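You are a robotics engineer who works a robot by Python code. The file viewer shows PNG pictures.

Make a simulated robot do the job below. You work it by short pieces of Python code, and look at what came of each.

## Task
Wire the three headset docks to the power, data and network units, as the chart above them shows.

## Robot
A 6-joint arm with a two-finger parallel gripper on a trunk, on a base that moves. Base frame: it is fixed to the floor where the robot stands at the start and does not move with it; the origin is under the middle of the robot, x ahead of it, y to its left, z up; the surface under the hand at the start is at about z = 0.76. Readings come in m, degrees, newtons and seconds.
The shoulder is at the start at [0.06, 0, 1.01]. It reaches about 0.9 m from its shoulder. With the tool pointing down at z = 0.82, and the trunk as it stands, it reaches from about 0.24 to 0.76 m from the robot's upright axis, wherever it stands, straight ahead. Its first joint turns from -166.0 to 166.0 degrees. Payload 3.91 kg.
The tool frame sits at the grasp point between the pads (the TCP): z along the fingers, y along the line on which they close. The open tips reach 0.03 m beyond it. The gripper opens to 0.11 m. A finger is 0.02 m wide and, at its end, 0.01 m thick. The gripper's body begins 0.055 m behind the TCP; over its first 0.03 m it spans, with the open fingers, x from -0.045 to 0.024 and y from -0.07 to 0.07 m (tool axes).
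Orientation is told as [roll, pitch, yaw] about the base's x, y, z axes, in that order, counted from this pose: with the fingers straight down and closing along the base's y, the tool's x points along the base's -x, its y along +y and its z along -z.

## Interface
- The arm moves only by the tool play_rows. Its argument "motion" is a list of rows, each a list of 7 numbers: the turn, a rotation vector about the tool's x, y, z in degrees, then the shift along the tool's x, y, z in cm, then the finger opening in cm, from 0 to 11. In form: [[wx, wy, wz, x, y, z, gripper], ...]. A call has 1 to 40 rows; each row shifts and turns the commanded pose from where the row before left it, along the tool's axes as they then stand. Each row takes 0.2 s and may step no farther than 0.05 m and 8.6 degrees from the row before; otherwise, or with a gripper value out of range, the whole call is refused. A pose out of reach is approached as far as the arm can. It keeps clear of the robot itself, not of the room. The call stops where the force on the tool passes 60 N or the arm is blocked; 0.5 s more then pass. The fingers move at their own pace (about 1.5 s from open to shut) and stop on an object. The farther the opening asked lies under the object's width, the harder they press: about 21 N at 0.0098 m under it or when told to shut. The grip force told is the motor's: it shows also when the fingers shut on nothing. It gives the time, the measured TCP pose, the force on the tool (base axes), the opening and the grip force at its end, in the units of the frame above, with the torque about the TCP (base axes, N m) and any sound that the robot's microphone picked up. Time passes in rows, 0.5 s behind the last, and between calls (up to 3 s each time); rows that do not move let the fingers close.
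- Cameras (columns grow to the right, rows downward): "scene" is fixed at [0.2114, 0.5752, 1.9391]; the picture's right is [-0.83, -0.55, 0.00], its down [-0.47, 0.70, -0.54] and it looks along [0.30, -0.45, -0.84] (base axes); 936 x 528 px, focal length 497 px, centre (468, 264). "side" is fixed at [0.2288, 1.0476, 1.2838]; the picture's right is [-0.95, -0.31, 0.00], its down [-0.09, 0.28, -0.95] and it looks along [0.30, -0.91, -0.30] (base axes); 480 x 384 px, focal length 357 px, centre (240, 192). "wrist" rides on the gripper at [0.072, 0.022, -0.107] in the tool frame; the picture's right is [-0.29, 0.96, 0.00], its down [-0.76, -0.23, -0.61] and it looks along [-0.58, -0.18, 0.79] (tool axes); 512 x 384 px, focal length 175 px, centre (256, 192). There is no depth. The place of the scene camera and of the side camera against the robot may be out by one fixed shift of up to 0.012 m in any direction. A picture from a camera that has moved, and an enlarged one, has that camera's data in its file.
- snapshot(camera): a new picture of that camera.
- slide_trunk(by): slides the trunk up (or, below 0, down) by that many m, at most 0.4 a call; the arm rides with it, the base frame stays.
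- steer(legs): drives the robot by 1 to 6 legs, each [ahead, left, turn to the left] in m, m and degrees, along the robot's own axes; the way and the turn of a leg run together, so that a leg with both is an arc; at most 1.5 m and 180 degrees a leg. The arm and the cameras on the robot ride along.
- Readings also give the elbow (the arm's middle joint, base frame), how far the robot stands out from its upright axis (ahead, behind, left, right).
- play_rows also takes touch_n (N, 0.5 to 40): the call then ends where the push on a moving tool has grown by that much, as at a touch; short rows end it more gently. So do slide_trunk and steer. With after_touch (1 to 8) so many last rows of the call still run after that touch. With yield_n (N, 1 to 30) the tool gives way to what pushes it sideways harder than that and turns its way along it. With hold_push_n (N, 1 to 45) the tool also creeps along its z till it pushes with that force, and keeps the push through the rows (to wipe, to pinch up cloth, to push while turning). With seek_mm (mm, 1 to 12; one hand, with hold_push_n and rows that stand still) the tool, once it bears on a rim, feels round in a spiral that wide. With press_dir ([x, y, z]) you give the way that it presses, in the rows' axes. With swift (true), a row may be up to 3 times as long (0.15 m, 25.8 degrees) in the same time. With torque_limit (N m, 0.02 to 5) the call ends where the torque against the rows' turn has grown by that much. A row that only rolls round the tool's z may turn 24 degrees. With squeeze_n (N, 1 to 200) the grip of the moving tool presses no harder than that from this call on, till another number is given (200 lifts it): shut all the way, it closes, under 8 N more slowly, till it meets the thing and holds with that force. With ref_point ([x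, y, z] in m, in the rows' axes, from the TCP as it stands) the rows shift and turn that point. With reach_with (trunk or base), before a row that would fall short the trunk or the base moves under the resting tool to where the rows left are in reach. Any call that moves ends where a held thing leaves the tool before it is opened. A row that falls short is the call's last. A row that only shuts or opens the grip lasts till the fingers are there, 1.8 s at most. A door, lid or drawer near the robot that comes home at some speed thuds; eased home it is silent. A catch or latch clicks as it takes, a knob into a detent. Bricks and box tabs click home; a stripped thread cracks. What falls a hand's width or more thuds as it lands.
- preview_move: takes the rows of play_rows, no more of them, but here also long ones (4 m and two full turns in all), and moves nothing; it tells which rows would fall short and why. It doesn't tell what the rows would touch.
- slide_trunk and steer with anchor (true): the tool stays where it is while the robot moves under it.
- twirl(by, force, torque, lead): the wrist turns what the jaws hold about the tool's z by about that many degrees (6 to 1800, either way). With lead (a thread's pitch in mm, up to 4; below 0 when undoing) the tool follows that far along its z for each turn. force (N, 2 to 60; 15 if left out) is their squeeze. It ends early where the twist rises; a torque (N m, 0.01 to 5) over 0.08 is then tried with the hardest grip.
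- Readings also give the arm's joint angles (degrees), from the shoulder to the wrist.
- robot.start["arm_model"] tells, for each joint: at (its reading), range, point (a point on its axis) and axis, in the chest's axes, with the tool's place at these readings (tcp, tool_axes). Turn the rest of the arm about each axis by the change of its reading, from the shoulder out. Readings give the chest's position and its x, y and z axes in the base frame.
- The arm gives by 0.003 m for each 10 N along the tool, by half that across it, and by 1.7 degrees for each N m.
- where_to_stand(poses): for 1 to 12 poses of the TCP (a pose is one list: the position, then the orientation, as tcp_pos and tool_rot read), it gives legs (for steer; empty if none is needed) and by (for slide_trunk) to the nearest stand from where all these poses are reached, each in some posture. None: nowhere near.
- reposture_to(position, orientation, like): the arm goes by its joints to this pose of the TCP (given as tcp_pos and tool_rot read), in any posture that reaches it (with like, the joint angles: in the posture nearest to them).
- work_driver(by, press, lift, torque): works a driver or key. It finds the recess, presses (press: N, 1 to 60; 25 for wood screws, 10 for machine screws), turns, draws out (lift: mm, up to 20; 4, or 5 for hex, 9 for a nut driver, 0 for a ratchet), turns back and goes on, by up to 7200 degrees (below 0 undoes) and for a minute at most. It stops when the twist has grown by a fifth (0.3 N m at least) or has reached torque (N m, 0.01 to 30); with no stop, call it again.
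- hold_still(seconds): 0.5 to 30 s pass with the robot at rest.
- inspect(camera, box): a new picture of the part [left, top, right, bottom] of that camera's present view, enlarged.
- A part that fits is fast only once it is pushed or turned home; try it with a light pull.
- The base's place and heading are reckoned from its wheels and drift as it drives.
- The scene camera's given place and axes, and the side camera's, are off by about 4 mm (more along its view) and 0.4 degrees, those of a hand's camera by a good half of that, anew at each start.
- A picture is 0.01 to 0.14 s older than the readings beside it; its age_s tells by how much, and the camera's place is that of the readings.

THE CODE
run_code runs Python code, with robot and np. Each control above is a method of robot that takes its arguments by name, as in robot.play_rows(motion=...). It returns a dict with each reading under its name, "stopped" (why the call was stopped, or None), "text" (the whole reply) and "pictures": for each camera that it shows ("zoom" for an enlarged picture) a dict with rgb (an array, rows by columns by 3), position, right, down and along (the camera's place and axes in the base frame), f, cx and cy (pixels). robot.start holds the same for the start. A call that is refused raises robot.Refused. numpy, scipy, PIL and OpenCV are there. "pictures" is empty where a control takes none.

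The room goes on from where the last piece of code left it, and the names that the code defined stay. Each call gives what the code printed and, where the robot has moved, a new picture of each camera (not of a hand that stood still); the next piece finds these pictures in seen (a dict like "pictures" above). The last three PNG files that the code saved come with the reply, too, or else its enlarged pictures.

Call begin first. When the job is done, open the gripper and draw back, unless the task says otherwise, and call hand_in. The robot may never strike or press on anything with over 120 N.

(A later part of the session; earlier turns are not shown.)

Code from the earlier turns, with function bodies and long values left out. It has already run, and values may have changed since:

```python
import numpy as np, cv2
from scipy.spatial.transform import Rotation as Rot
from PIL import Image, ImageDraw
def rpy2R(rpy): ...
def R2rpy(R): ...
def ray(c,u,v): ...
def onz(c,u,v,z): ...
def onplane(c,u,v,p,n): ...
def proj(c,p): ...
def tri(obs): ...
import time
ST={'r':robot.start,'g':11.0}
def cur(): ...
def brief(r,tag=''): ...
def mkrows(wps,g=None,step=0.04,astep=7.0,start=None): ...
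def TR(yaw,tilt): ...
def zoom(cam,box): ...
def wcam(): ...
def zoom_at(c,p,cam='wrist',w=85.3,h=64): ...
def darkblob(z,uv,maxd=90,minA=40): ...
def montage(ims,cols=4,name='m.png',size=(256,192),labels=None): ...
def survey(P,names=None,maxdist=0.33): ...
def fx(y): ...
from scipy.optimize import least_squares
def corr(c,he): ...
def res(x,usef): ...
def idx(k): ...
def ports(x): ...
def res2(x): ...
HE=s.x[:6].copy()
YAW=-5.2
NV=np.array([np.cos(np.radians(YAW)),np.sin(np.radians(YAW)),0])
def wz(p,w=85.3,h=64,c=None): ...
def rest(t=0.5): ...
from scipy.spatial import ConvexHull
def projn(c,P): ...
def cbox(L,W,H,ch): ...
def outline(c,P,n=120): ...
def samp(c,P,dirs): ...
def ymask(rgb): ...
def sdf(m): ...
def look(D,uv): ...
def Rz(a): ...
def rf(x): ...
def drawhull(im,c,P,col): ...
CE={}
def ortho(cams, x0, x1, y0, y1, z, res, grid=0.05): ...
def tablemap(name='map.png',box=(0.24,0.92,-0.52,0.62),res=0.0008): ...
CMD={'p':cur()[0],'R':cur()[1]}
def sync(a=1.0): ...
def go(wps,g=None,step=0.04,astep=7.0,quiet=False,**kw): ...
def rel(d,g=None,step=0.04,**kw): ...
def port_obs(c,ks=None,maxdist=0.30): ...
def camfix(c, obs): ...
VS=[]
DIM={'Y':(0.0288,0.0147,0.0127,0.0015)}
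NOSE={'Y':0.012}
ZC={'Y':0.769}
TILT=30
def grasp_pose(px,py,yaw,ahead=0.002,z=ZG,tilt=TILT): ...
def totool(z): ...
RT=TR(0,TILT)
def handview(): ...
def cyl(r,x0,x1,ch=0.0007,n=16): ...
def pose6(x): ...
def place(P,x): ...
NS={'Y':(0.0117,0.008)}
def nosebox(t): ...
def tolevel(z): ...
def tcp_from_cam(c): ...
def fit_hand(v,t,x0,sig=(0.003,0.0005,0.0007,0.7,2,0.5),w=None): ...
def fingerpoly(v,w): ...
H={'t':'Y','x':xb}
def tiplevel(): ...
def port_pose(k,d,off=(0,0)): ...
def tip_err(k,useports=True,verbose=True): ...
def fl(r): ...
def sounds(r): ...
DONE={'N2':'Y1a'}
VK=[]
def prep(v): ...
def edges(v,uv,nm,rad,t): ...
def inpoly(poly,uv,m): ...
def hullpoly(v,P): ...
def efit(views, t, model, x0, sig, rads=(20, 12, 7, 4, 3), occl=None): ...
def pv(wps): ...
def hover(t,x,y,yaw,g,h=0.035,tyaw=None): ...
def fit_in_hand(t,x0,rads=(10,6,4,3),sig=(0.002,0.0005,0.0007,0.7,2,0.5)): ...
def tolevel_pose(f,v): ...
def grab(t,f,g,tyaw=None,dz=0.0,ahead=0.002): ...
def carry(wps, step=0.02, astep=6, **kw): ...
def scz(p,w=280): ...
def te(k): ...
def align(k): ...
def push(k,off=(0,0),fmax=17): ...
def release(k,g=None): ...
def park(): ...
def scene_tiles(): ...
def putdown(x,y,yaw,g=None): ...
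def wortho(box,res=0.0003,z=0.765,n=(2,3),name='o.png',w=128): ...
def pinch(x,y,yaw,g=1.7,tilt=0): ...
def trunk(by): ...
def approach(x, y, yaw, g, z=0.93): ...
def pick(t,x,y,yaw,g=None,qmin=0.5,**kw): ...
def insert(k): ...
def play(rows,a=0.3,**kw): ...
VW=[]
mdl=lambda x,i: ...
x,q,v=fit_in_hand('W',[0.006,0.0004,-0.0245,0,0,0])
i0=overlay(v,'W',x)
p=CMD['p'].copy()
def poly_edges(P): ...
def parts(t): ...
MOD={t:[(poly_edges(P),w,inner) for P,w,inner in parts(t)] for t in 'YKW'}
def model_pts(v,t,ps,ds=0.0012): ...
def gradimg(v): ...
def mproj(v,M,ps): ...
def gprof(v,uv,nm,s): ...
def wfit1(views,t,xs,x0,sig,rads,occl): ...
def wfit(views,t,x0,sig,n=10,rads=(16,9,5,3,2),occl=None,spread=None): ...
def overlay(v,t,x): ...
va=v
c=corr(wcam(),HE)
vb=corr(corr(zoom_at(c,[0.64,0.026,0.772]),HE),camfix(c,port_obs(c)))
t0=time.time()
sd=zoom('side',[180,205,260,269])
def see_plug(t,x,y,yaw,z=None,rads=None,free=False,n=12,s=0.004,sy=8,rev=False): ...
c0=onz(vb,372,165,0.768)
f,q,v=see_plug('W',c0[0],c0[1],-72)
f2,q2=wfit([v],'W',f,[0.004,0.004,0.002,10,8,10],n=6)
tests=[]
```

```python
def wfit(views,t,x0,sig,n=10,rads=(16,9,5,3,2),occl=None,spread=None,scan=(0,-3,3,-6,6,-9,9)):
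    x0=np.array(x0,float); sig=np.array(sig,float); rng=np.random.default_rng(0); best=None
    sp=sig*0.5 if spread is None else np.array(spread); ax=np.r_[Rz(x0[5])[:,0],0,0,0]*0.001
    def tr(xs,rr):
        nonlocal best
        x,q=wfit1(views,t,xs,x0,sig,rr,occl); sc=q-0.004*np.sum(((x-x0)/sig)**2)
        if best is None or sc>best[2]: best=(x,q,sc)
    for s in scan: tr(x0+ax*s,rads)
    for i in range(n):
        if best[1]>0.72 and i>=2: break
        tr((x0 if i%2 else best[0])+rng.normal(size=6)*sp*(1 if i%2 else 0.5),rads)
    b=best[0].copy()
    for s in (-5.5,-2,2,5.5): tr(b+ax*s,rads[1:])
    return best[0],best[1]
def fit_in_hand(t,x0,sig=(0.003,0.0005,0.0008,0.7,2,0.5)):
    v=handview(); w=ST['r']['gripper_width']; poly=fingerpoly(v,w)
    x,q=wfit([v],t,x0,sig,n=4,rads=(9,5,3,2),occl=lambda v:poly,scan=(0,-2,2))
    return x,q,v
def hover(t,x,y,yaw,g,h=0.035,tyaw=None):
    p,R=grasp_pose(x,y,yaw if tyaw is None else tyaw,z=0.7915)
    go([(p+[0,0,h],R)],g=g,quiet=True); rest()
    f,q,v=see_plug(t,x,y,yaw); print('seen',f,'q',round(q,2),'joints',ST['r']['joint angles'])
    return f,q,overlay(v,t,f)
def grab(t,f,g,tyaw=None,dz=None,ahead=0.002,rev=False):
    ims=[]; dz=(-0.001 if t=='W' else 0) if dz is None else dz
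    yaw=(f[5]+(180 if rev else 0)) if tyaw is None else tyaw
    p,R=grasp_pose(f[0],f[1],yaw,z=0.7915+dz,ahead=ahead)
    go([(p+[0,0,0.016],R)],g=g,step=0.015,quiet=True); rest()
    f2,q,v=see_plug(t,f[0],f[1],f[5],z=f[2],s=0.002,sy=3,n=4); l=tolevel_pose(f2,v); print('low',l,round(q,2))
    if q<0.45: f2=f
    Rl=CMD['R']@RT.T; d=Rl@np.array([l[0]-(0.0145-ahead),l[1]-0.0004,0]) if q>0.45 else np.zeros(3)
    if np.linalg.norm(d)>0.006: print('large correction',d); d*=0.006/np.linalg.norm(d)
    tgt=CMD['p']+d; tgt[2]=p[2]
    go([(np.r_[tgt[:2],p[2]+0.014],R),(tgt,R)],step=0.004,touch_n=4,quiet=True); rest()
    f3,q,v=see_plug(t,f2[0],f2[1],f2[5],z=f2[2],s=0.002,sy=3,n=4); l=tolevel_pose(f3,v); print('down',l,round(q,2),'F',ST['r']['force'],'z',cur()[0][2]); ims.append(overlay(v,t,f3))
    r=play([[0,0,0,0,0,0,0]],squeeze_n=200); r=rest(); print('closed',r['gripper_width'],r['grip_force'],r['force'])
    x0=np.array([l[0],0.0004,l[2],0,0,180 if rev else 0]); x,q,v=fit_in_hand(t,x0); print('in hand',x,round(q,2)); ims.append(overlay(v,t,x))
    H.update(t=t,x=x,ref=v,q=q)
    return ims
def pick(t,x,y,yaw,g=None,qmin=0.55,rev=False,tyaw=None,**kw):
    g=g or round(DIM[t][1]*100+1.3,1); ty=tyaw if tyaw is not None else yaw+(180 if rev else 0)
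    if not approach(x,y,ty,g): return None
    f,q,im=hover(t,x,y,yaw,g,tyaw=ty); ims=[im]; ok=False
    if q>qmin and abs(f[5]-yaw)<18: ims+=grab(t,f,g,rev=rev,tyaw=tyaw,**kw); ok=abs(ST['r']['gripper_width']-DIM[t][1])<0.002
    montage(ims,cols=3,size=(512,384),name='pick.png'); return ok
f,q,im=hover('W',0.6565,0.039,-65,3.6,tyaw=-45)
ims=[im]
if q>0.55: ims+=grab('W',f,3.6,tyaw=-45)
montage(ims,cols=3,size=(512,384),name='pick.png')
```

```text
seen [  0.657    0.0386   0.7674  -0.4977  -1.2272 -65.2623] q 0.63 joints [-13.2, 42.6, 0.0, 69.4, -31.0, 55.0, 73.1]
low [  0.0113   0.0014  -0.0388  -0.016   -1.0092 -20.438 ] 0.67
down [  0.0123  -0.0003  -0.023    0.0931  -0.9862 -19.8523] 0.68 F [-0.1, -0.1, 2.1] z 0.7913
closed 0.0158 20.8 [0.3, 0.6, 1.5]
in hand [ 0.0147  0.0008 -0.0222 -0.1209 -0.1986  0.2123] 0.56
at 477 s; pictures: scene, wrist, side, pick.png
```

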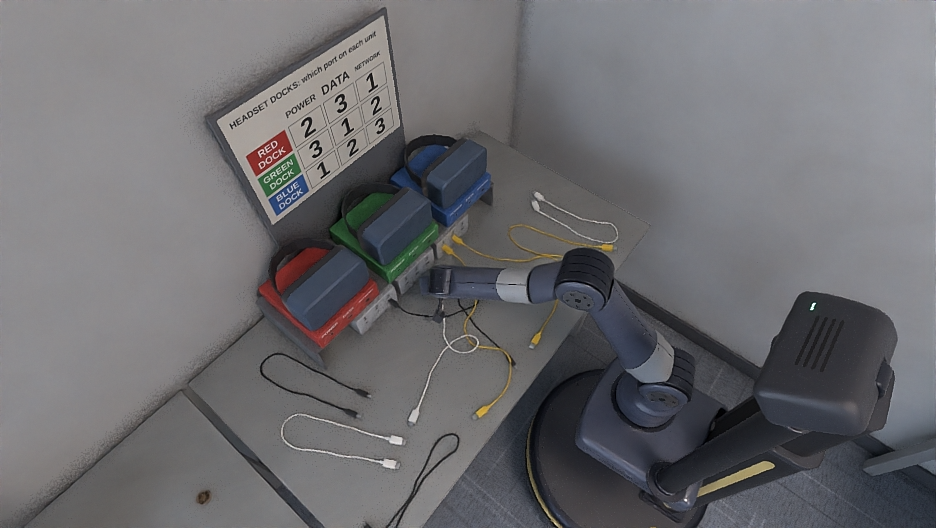

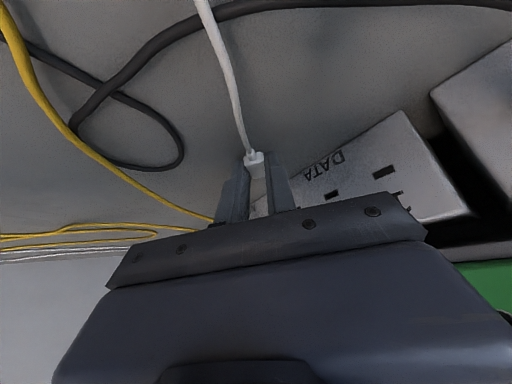

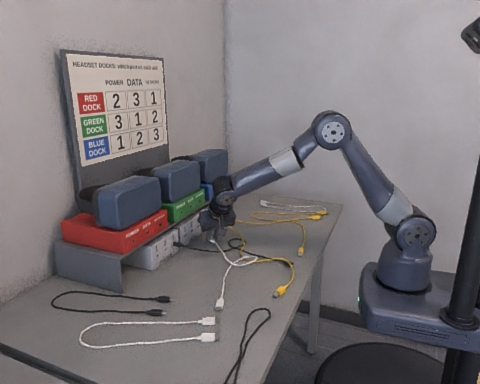

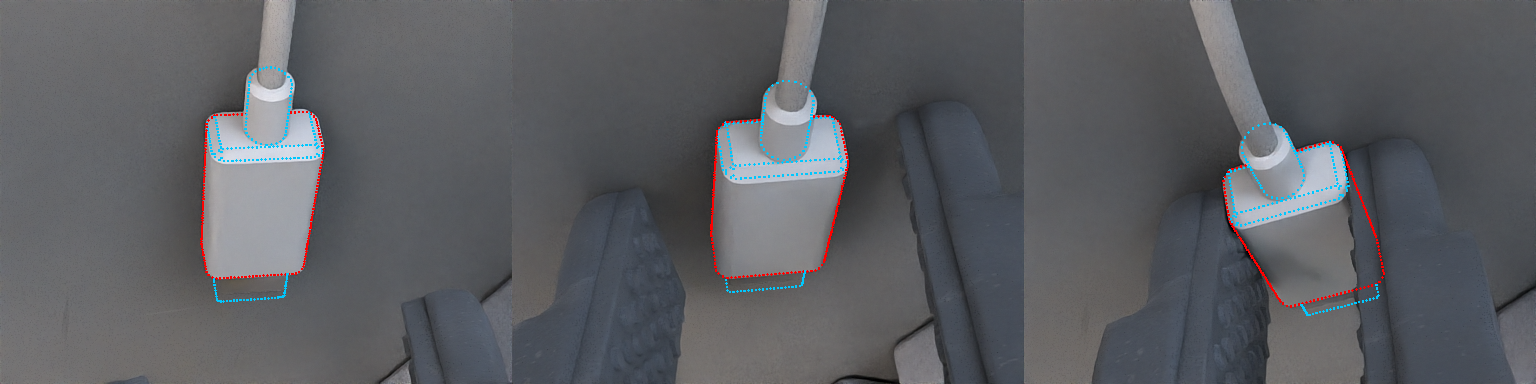

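```python
def sideview(cam='side',w=80):
    c=corr(wcam(),HE); ob=port_obs(c,maxdist=0.26); p,R=tcp_from_cam(corr(c,camfix(c,ob))); Rl=R@RT.T
    t,Rp=pose6(H['x']); xw=np.r_[p+Rl@t,Rot.from_matrix(Rl@Rp).as_euler('xyz',degrees=True)]
    s=corr(robot.snapshot(camera=cam)['pictures'][cam],CE[cam]); u,v=proj(s,xw[:3])
    z=corr(zoom(cam,[u-w/2,v-w*0.4,u+w/2,v+w*0.4]),CE[cam]); u,v=proj(z,xw[:3])
    k=4; z2=dict(z); x0,y0=int(u-64),int(v-48); z2['rgb']=cv2.resize(z['rgb'][y0:y0+96,x0:x0+128],None,fx=k,fy=k,interpolation=cv2.INTER_CUBIC)
    z2['f']=z['f']*k; z2['cx']=(z['cx']-x0)*k; z2['cy']=(z['cy']-y0)*k
    return overlay(z2,H['t'],xw)
carry([(0.645,0.035,0.79,-42),(0.625,0.027,0.82,-5.2)],step=0.012)
im=align('D3'); montage([im,sideview()],cols=2,size=(640,480))
```

```text
t 479.7 p [0.6099, 0.0277, 0.8414] rot [0.1, -30.1, -5.0] F [-0.2, 0.3, 0.0] w 0.0158 gf 21.3 stop None
  joints [-4.6, 31.1, 0.0, 85.8, -8.6, 33.5, 15.5] []
in hand [ 0.014   0.001  -0.0219 -0.1266  0.0567  0.1627] 0.58 change mm [-0.7  0.2  0.4]
 at [-16.2   0.6  -1.5] 4
at 482 s; pictures: scene, wrist, side, m.png
```

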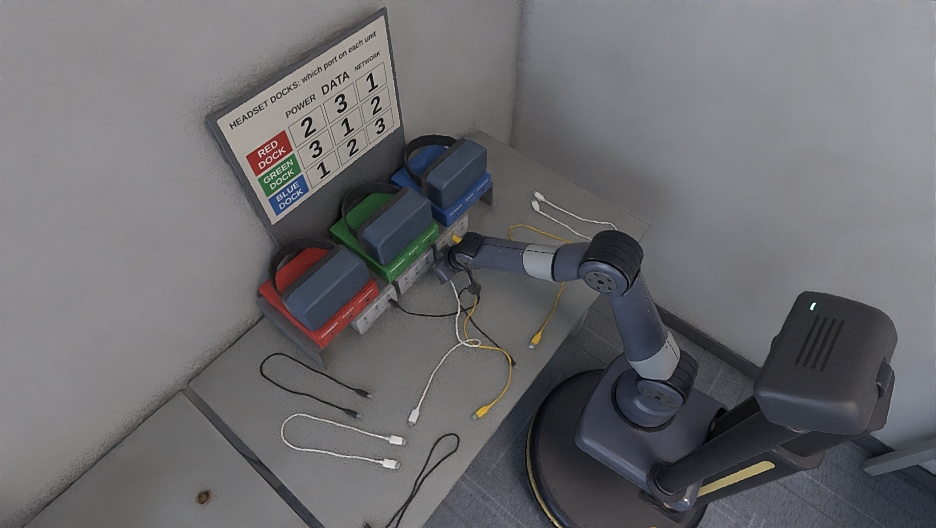

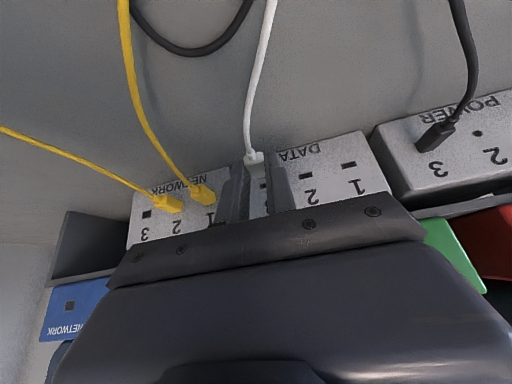

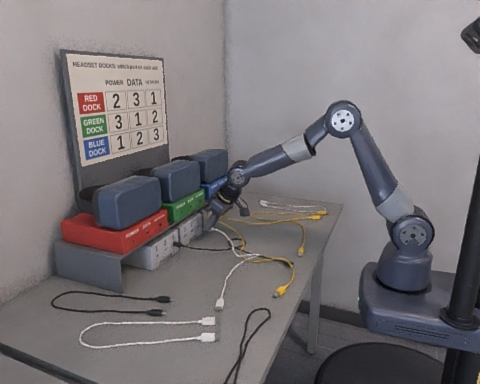

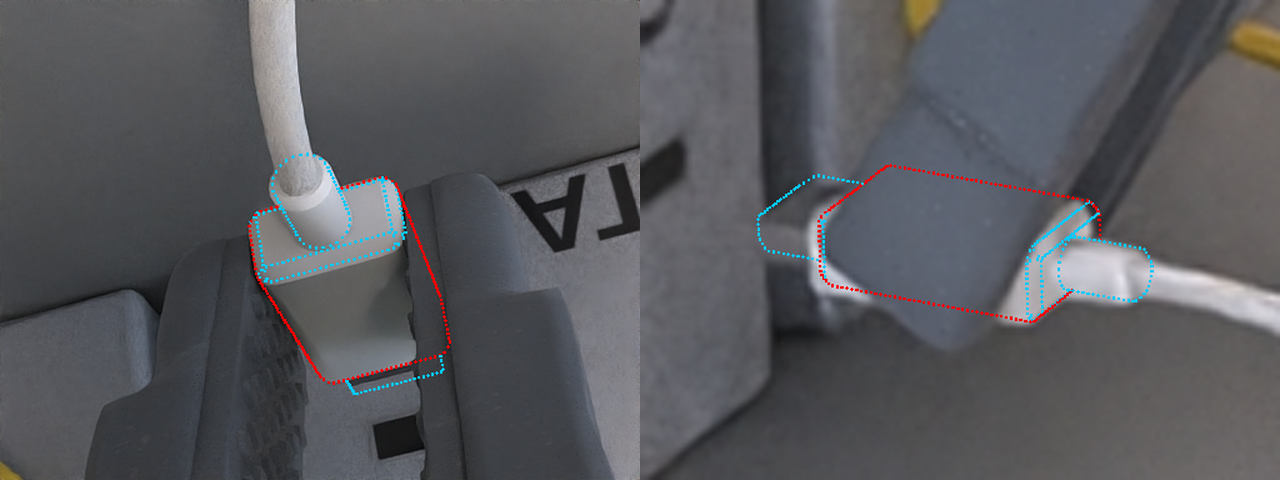

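```python
H['x']=np.array([0.016,0.0007,-0.0229,0,1.0,0.2])
ok=push('D3'); ims=[handview()['rgb'],sideview()]
if ok:
    im=release('D3')
    if im is not None: ims.append(im); DONE['D3']='W'
montage(ims,cols=3,size=(512,384),name='ins.png')
```

```text
at [-4.5 -1.   1. ] 4
 at [-4.6 -1.2  0.1] 4
 at [-4.   0.2 -0.7] 4
 at [-3.4  0.6  0.6] 4
   [-2.1  0.2  0.7] [ 0.3 -1.  -0.2] []
   [0.2 1.3 0.7] [-0.7  0.3 -1.1] []
   [1.2 1.2 0.7] [-1.2  0.3 -0.6] []
   [2.1 0.8 0.7] [-3.4 -0.8 -0.1] []
   [3.3 0.6 0.7] [-4.8  1.5 -0.1] []
   [4.6 0.4 0.6] [-9.2  0.5 -0.6] []
   [6.6 0.4 0.6] [-8.6  0.2 -1.4] []
   [7.3 0.5 0.5] [-8.3 -0.1 -1.1] []
   [9.1 0.6 0.5] [-8.1 -1.2  0. ] ['heard: snap']
   [9.2 0.7 0.5] [-9.4 -2.  -0.4] []
   [9.2 0.7 0.5] [-15.7  -1.5   2.8] []
   [9.2 0.7 0.4] [-19.3  -1.2   2.9] []
depth 9.2 of 9.0 snap True
pull [ 3.2  0.2 -2.5] depth [9.3 0.7 0.4] []
at 502 s; pictures: scene, wrist, side, ins.png
```

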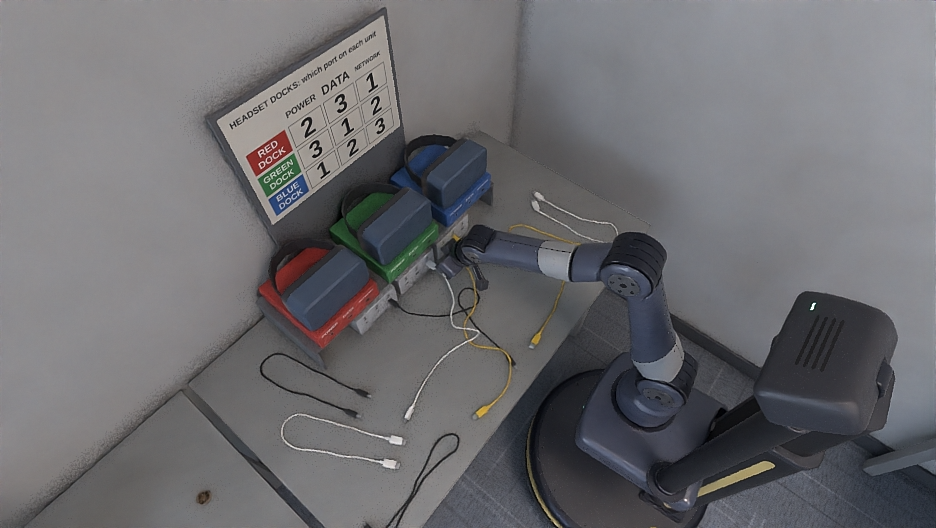

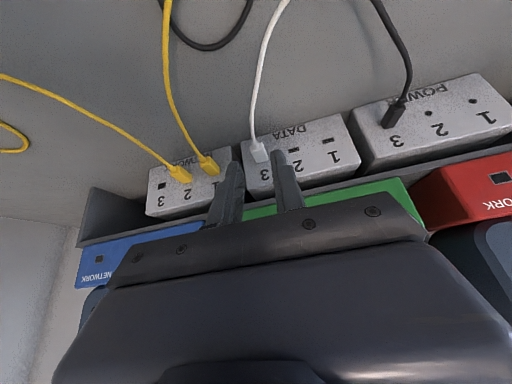

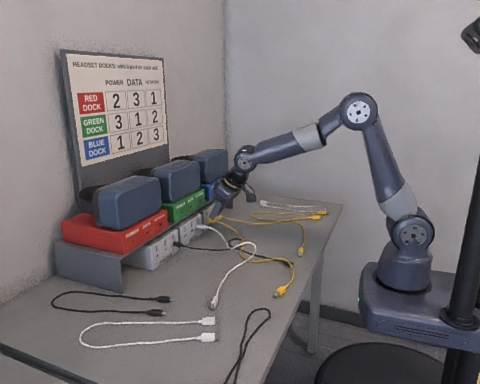

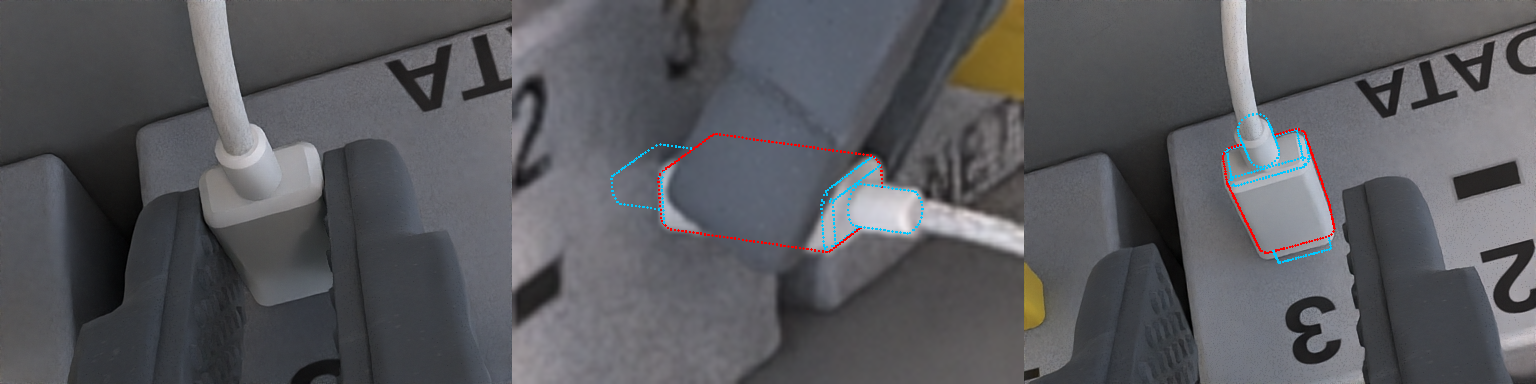

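```python
DIM['W']=(0.0283,0.0168,0.0094,0.0013); MOD={t:[(poly_edges(P),w,inner) for P,w,inner in parts(t)] for t in 'YKW'}
park(); T=tablemap()
```

```text
at 507 s; pictures: scene, wrist, side, map.png
```

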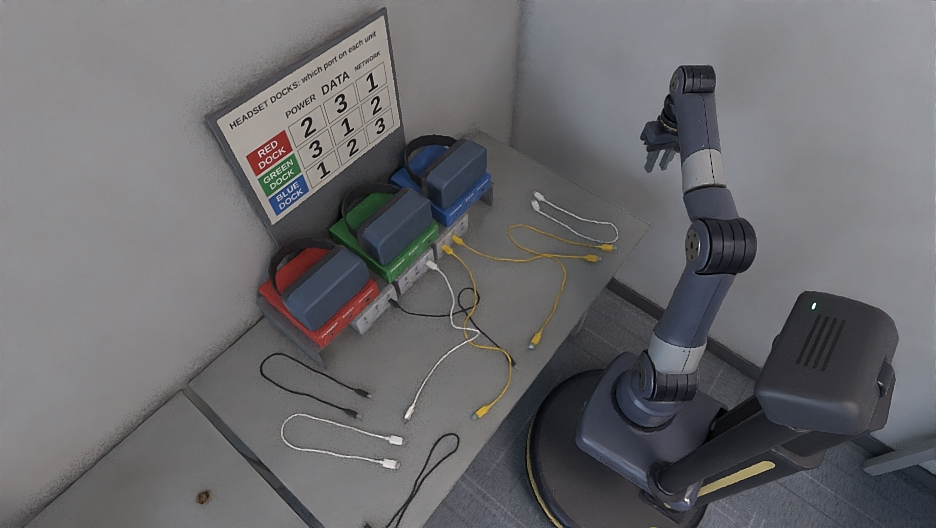

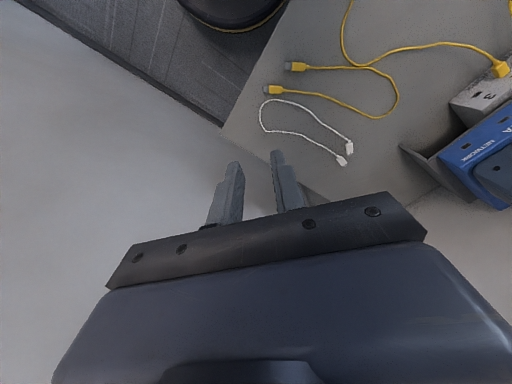

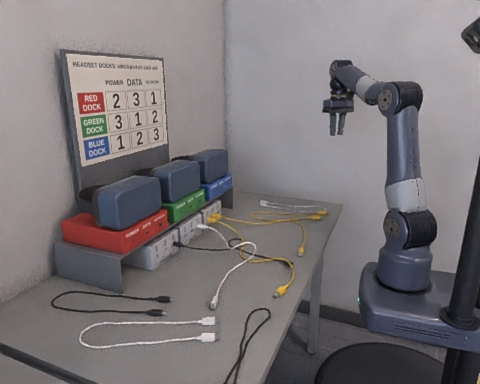

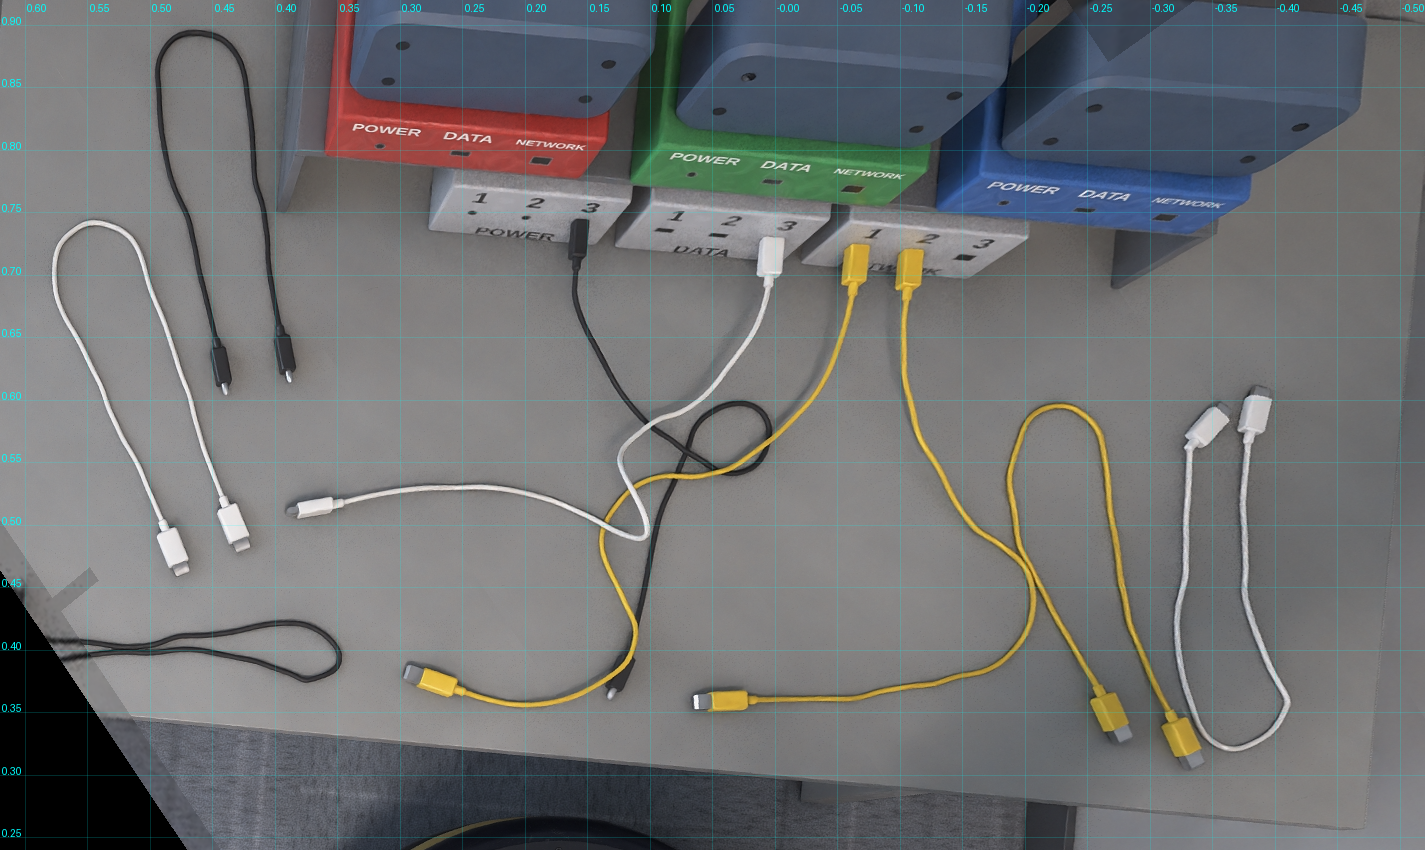

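```python
if pick('W',0.499,0.434,-163,rev=True):
    carry([(0.495,0.43,0.84,20),(0.46,0.33,0.88,45),(0.45,0.24,0.83,62),(0.45,0.215,0.79,65)],step=0.015)
    putdown(0.45,0.21,65)
    park(); T=tablemap()
```

```text
seen [   0.5007    0.4339    0.7663    0.0799    1.6428 -157.8678] q 0.78 joints [-50.2, 41.6, 0.0, 70.6, -22.6, 44.4, 46.1]
low [   0.0144    0.0017   -0.0414    0.0381    2.1725 -179.7899] 0.85
down [   0.0139    0.0003   -0.0244    0.1063    2.0262 -179.6239] 0.78 F [0.3, -0.2, 3.5] z 0.7911
closed 0.0158 21.2 [-1.4, 1.9, 4.0]
in hand [  0.0142   0.0003  -0.0241   0.1611   1.8466 180.1468] 0.68
 t 525.5 p [0.4435, 0.2032, 0.812] rot [0.1, -29.8, 64.7] F [0.0, -0.5, -0.1] w 0.0158 gf 20.8 stop None
  joints [-17.9, 22.1, 0.0, 105.4, 37.2, 37.1, -74.0] []
  joints [-17.1, 22.4, 0.0, 105.7, 37.9, 37.1, -75.5] []
at 535 s; pictures: scene, wrist, side, pick.png, map.png
```

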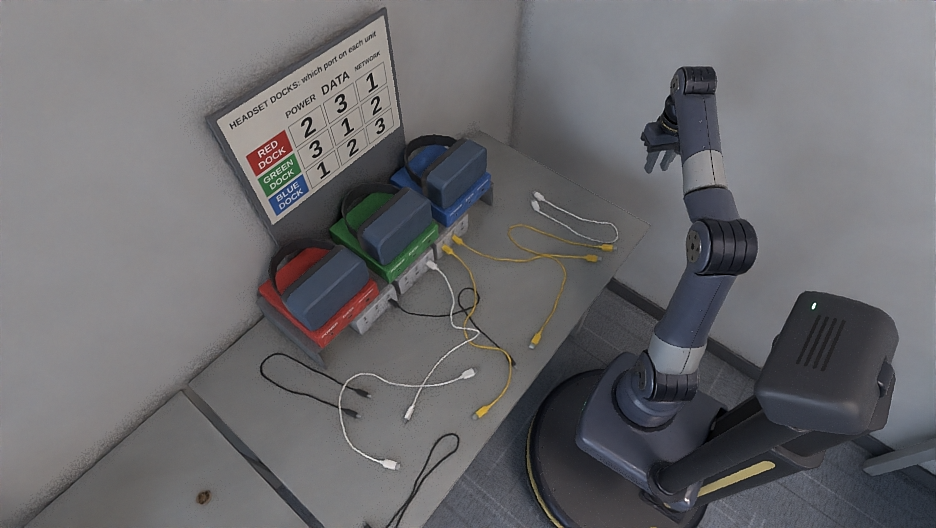

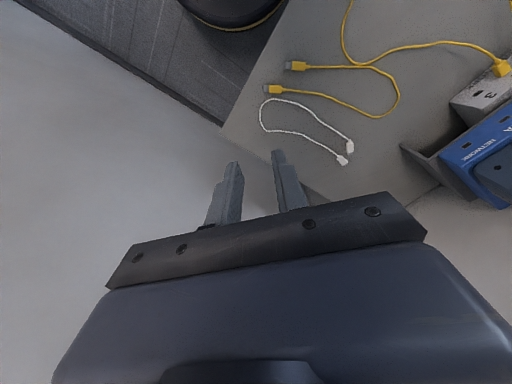

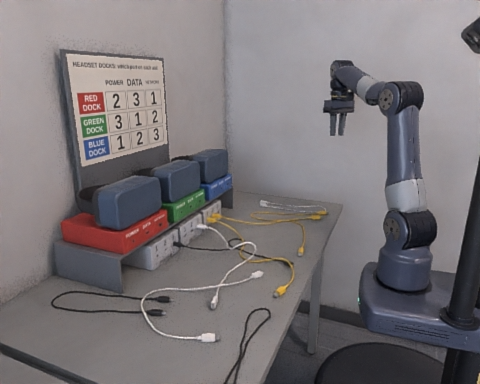

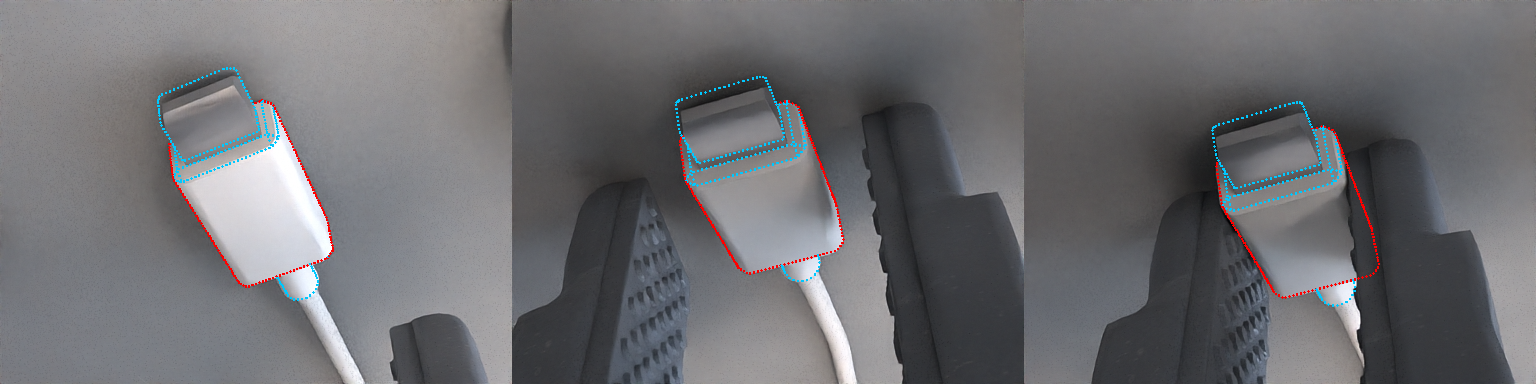

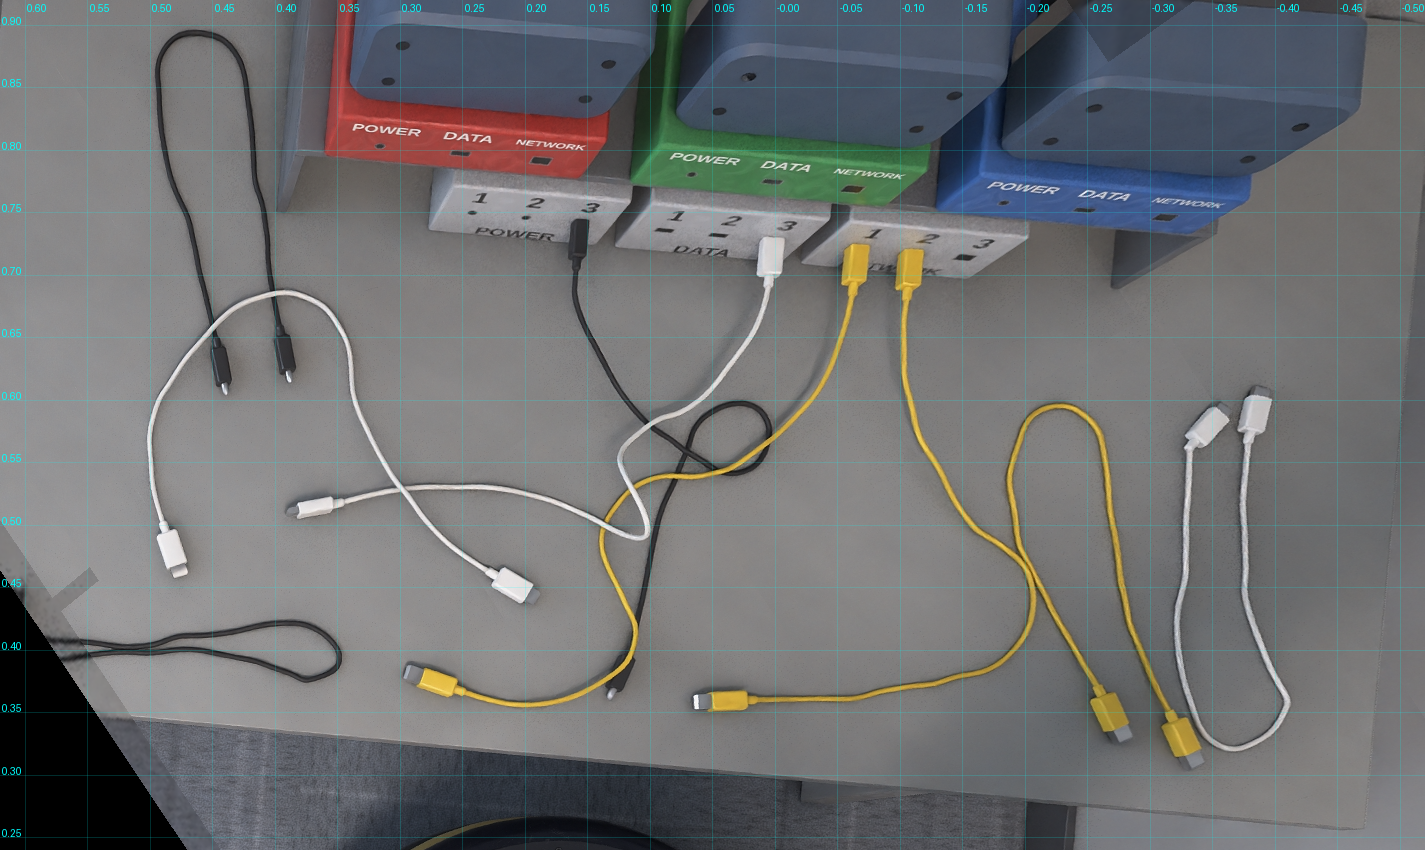

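```python
if pick('W',0.452,0.211,-121):
    carry([(0.47,0.23,0.88,-115),(0.47,0.24,1.0,-100),(0.47,0.10,0.98,-80),(0.50,0.05,0.90,-60),(0.57,0.10,0.86,-25),(0.635,0.11,0.83,-5.2)],step=0.015)
    im=align('D1'); montage([im,sideview()],cols=2,size=(640,480))
```

```text
seen [   0.4503    0.2098    0.7667   -0.1981   -0.8689 -120.4248] q 0.69 joints [-34.3, 45.4, 0.0, 64.2, -12.1, 97.9, 156.9]
low [ 0.0128  0.0018 -0.0395 -0.4063 -0.8297  0.3433] 0.67
 t 544.1 p [0.4567, 0.2222, 0.791] rot [0.3, -29.9, -120.3] F [0.5, 0.1, 0.7] w 0.0302 gf 0.1 stop stopped in row 5: the force on the tool changed by as much as was asked; the commanded pose now lies on the row's line, as far along as the tool got
down [ 0.0131  0.0007 -0.0239 -1.2374 -0.9557 -0.1128] 0.64 F [0.4, 0.2, 0.9] z 0.7911
closed 0.0161 21.0 [-0.6, -0.3, -0.1]
in hand [ 0.013   0.0005 -0.0233 -0.1217 -0.8956  0.2803] 0.6
PREVIEW: would fall short: row 2 (row 2: joint 5 at its end (1 is at the shoulder); short by 0.067 m and 8.0 degrees; another posture of the arm reaches the last pose; with reach_with the robot looks for a place from which the rows are in reach)
in hand [ 0.0127  0.0006 -0.0234 -0.0171 -1.2861  0.2162] 0.6 change mm [-0.4  0.1 -0.1]
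 at [-15.7  -0.7  -0.9] 2
at 552 s; pictures: scene, wrist, side, pick.png, m.png
```

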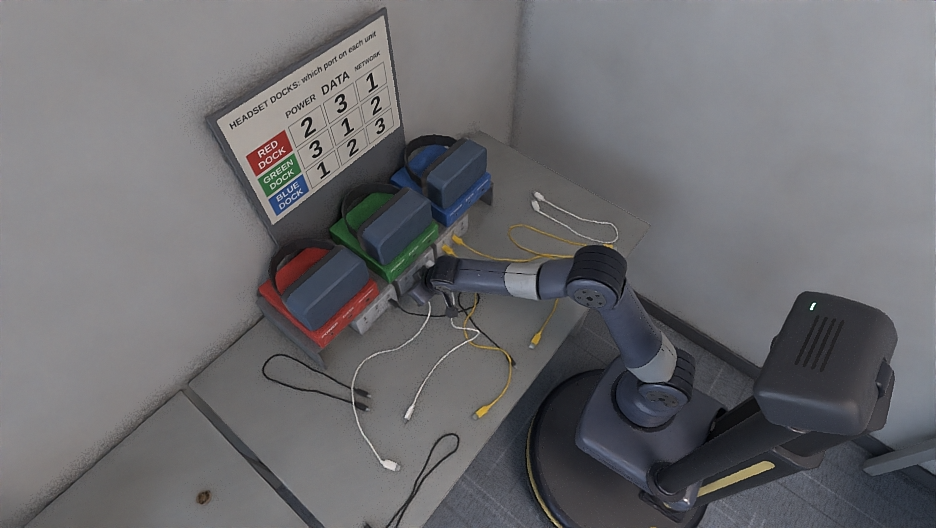

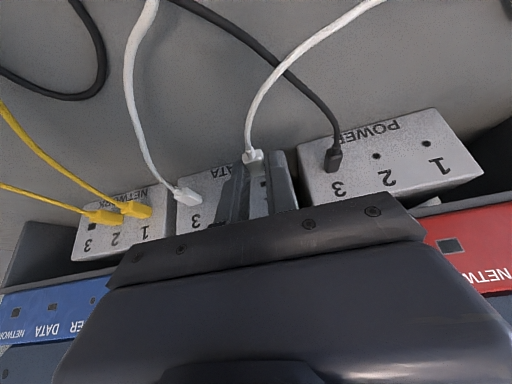

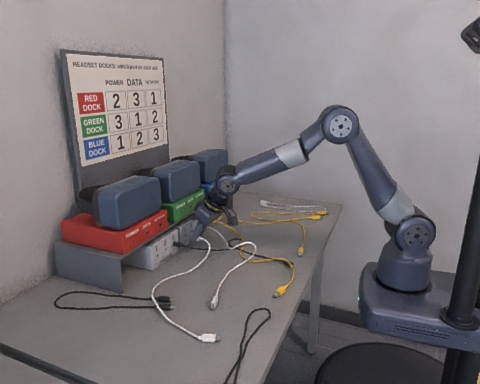

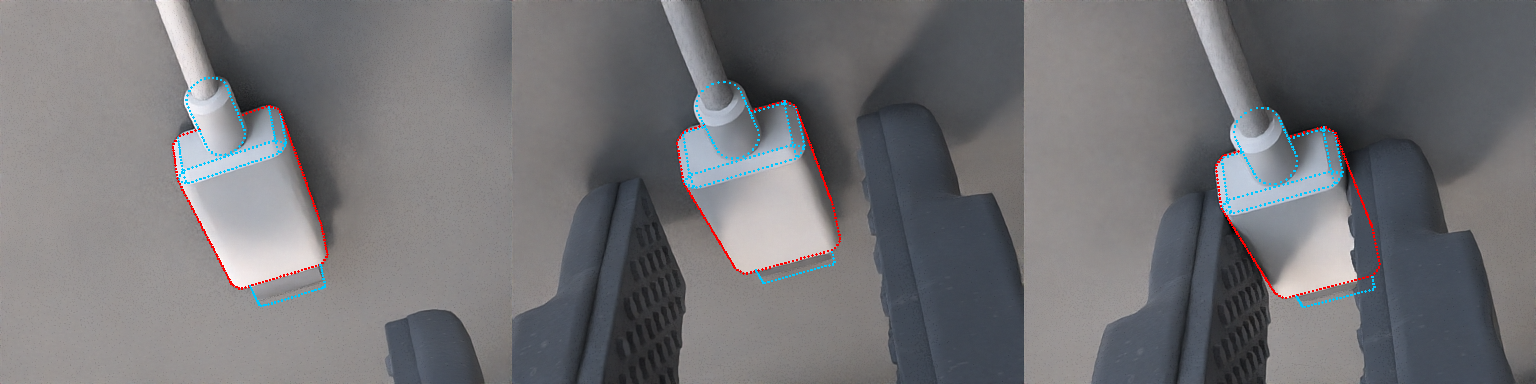

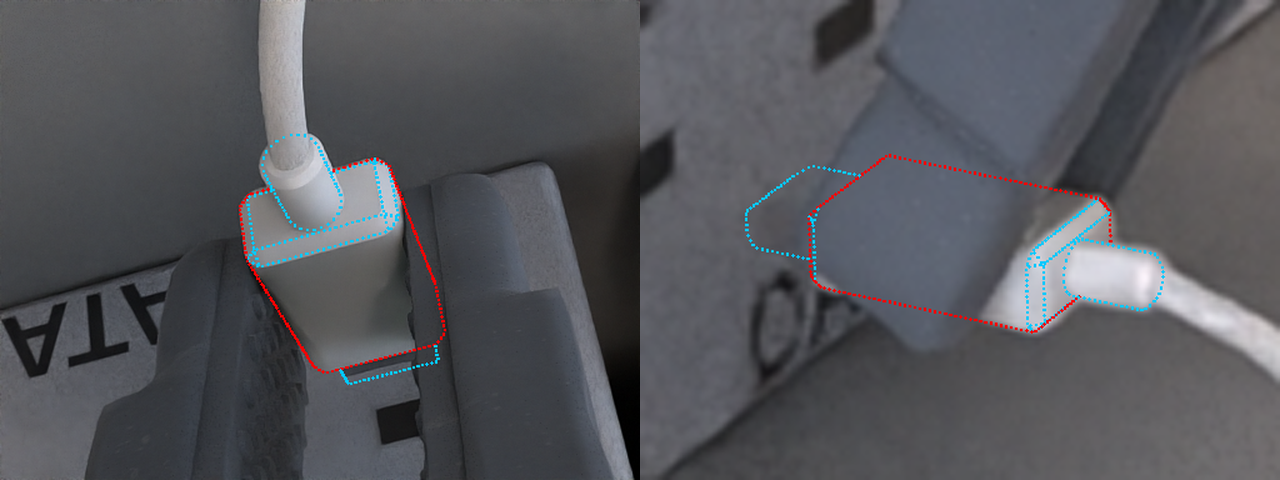

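```python
def carry(wps,step=0.02,astep=6,**kw):
    W=[(np.array([x,y,z])-Rz(yaw)@np.array(H['x'][:3]),TR(yaw,TILT)) for x,y,z,yaw in wps]
    t=pv(W)
    if 'every row is in reach' not in t: raise RuntimeError(t)
    r=go(W,step=step,astep=astep,**kw); print('  joints',r['joint angles'],sounds(r))
    if r['stopped']: raise RuntimeError(r['stopped'])
    return r
def finish(k,im=None,**kw):
    ok=push(k,**kw); ims=([im] if im else [])+[handview()['rgb']]
    if ok:
        im=release(k)
        if im is not None: ims.append(im); DONE[k]=H['t']
    montage(ims,cols=3,size=(512,384),name='ins.png'); return k in DONE
print(finish('D1'))
if 'D1' in DONE: park(); T=tablemap()
```

```text
at [-4.5 -0.1 -0. ] 2
   [-3.  -0.3 -0.1] [ 0.4 -0.4  0.1] []
   [-0.2 -0.5  1. ] [-0.2  0.6  0. ] []
   [ 0.8 -0.5  1.1] [-1.1  0.1 -0.4] []
   [2.7 0.1 0.9] [-2.3  1.  -0.3] []
   [3.5 0.2 0.7] [-5.   1.6  2.4] []
   [4.2 0.3 0.6] [-7.8  1.7  1.6] []
   [5.6 0.9 0.5] [-8.9  0.3 -0.1] []
   [6.  0.8 0.6] [-10.2   0.5   3.2] []
   [8.  0.4 0.8] [-8.6 -0.2  0.5] []
   [9.4 0.3 0.8] [-9.4 -0.4  1.6] ['heard: snap']
   [9.5 0.4 0.7] [-14.5   0.8   0.7] []
   [9.6 0.4 0.7] [-13.8   0.4   0.8] []
   [9.8 0.4 0.6] [-18.3   0.8   2.4] []
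depth 9.8 of 9.0 snap True
pull [ 3.3  0.2 -1.2] depth [9.5 0.3 0.9] []
True
at 574 s; pictures: scene, wrist, side, ins.png, map.png
```

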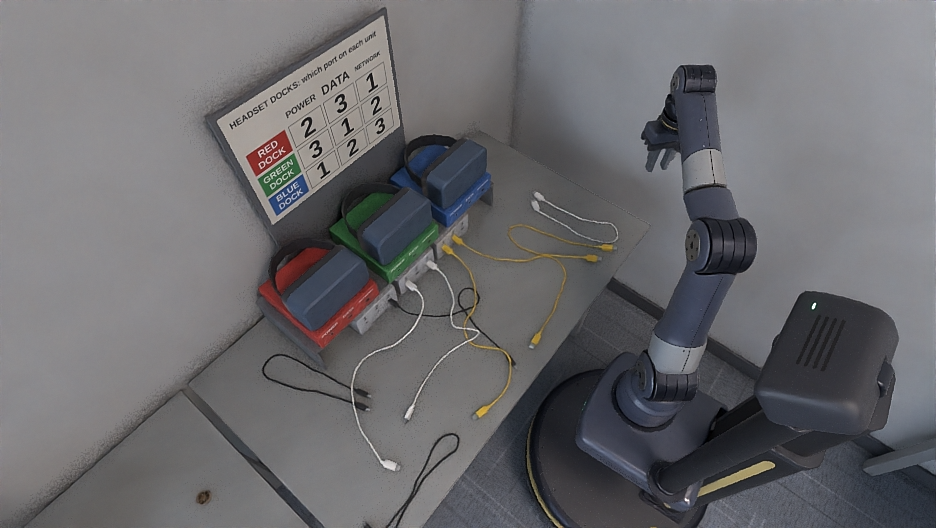

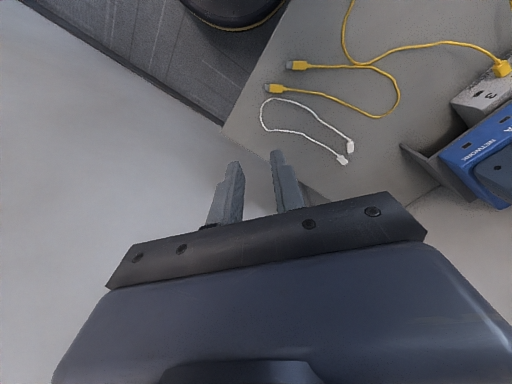

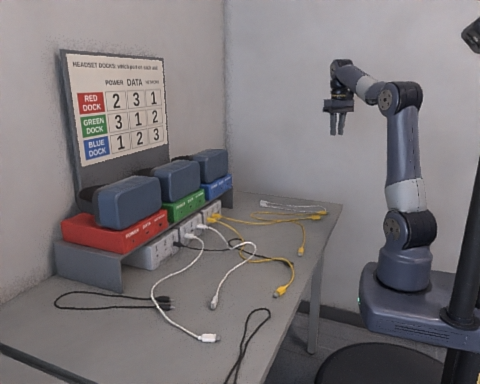

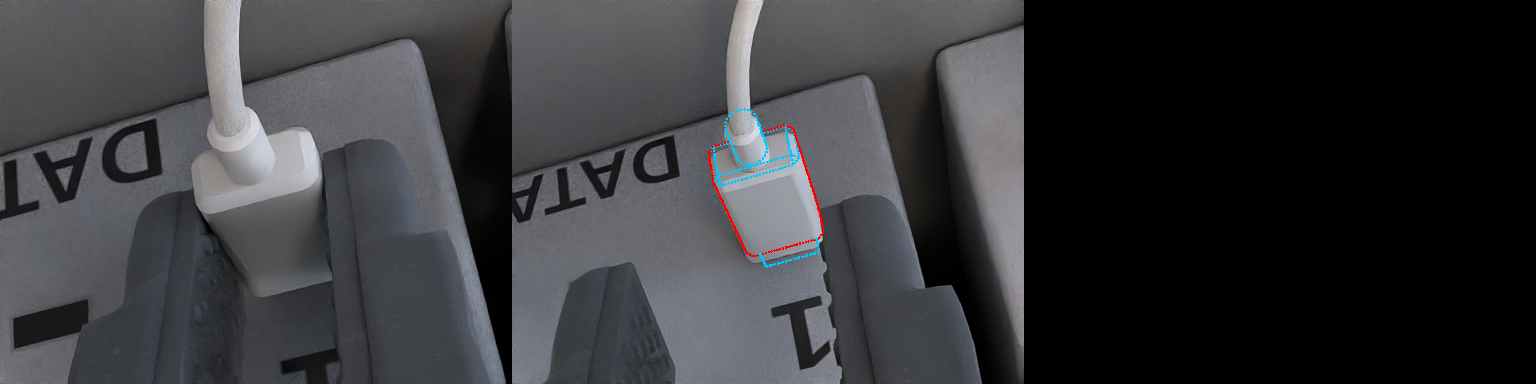

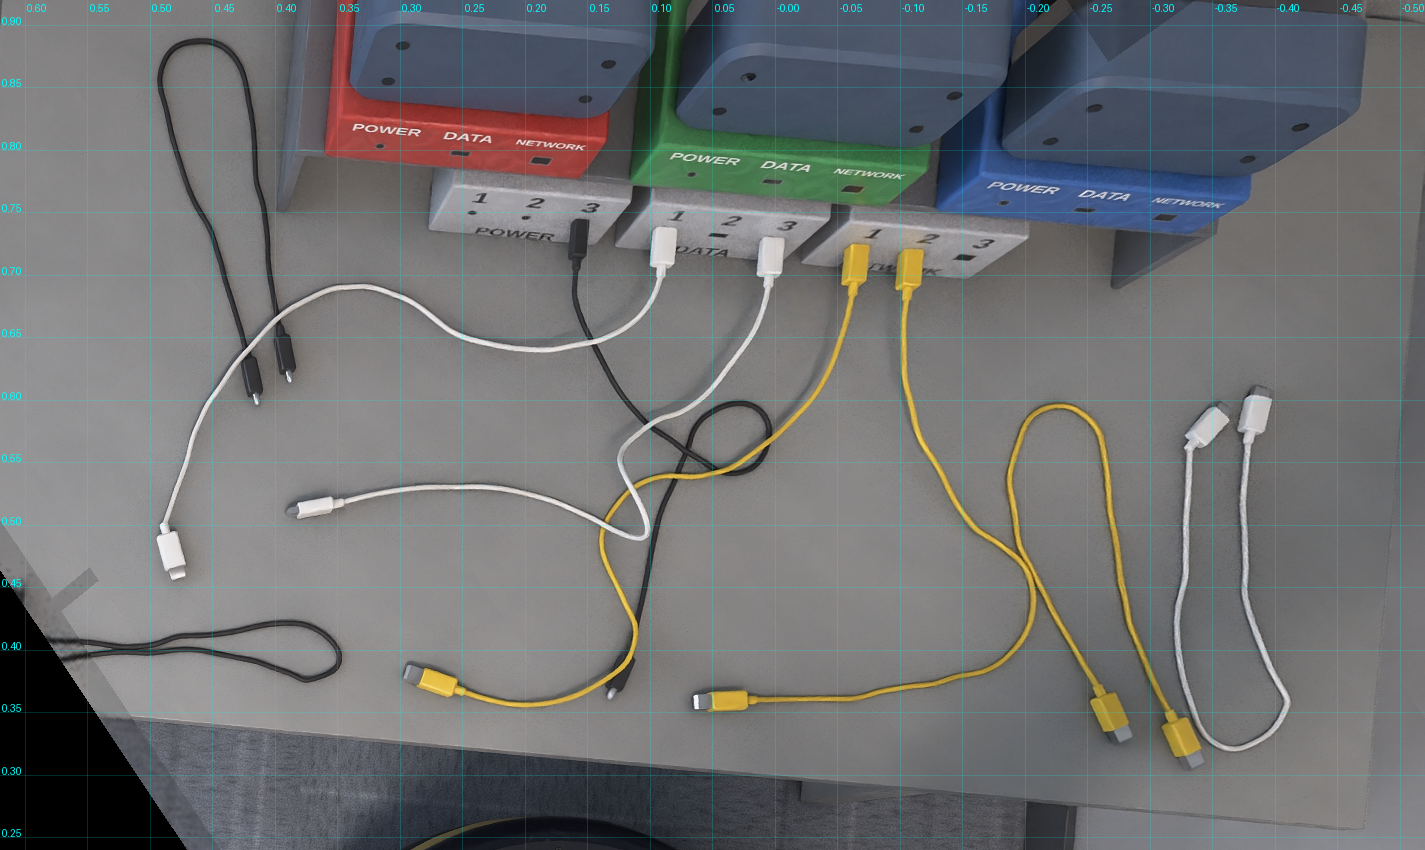

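```python
if pick('Y',0.346,-0.268,-157,rev=True):
    carry([(0.35,-0.26,0.83,15),(0.39,-0.16,0.86,-35),(0.45,-0.08,0.83,-80),(0.48,-0.05,0.795,-100)],step=0.015)
    putdown(0.485,-0.04,-100)
    park(); T=tablemap()
```

```text
seen [   0.3493   -0.265     0.7689    0.294    -0.2058 -155.1378] q 0.86 joints [59.8, 21.3, 0.0, 104.1, 36.6, 56.3, -103.9]
low [   0.0157    0.0003   -0.0398   -0.724    -0.2622 -179.6585] 0.84
down [   0.0102   -0.0003   -0.0231    0.4527    1.12   -179.5935] 0.79 F [0.0, -0.8, -0.7] z 0.7922
closed 0.014 21.3 [0.1, -0.4, 0.4]
in hand [  0.011    0.0003  -0.0233   0.2719   0.1628 180.2116] 0.76
 t 589.9 p [0.4813, -0.0367, 0.8206] rot [-0.1, -30.2, -99.6] F [-0.3, -0.3, -0.4] w 0.0141 gf 20.5 stop None
  joints [-8.4, 32.2, 0.0, 88.4, -30.2, 72.3, 120.7] []
  joints [-9.2, 33.8, 0.0, 87.2, -29.8, 72.2, 122.1] []
at 600 s; pictures: scene, wrist, side, pick.png, map.png
```

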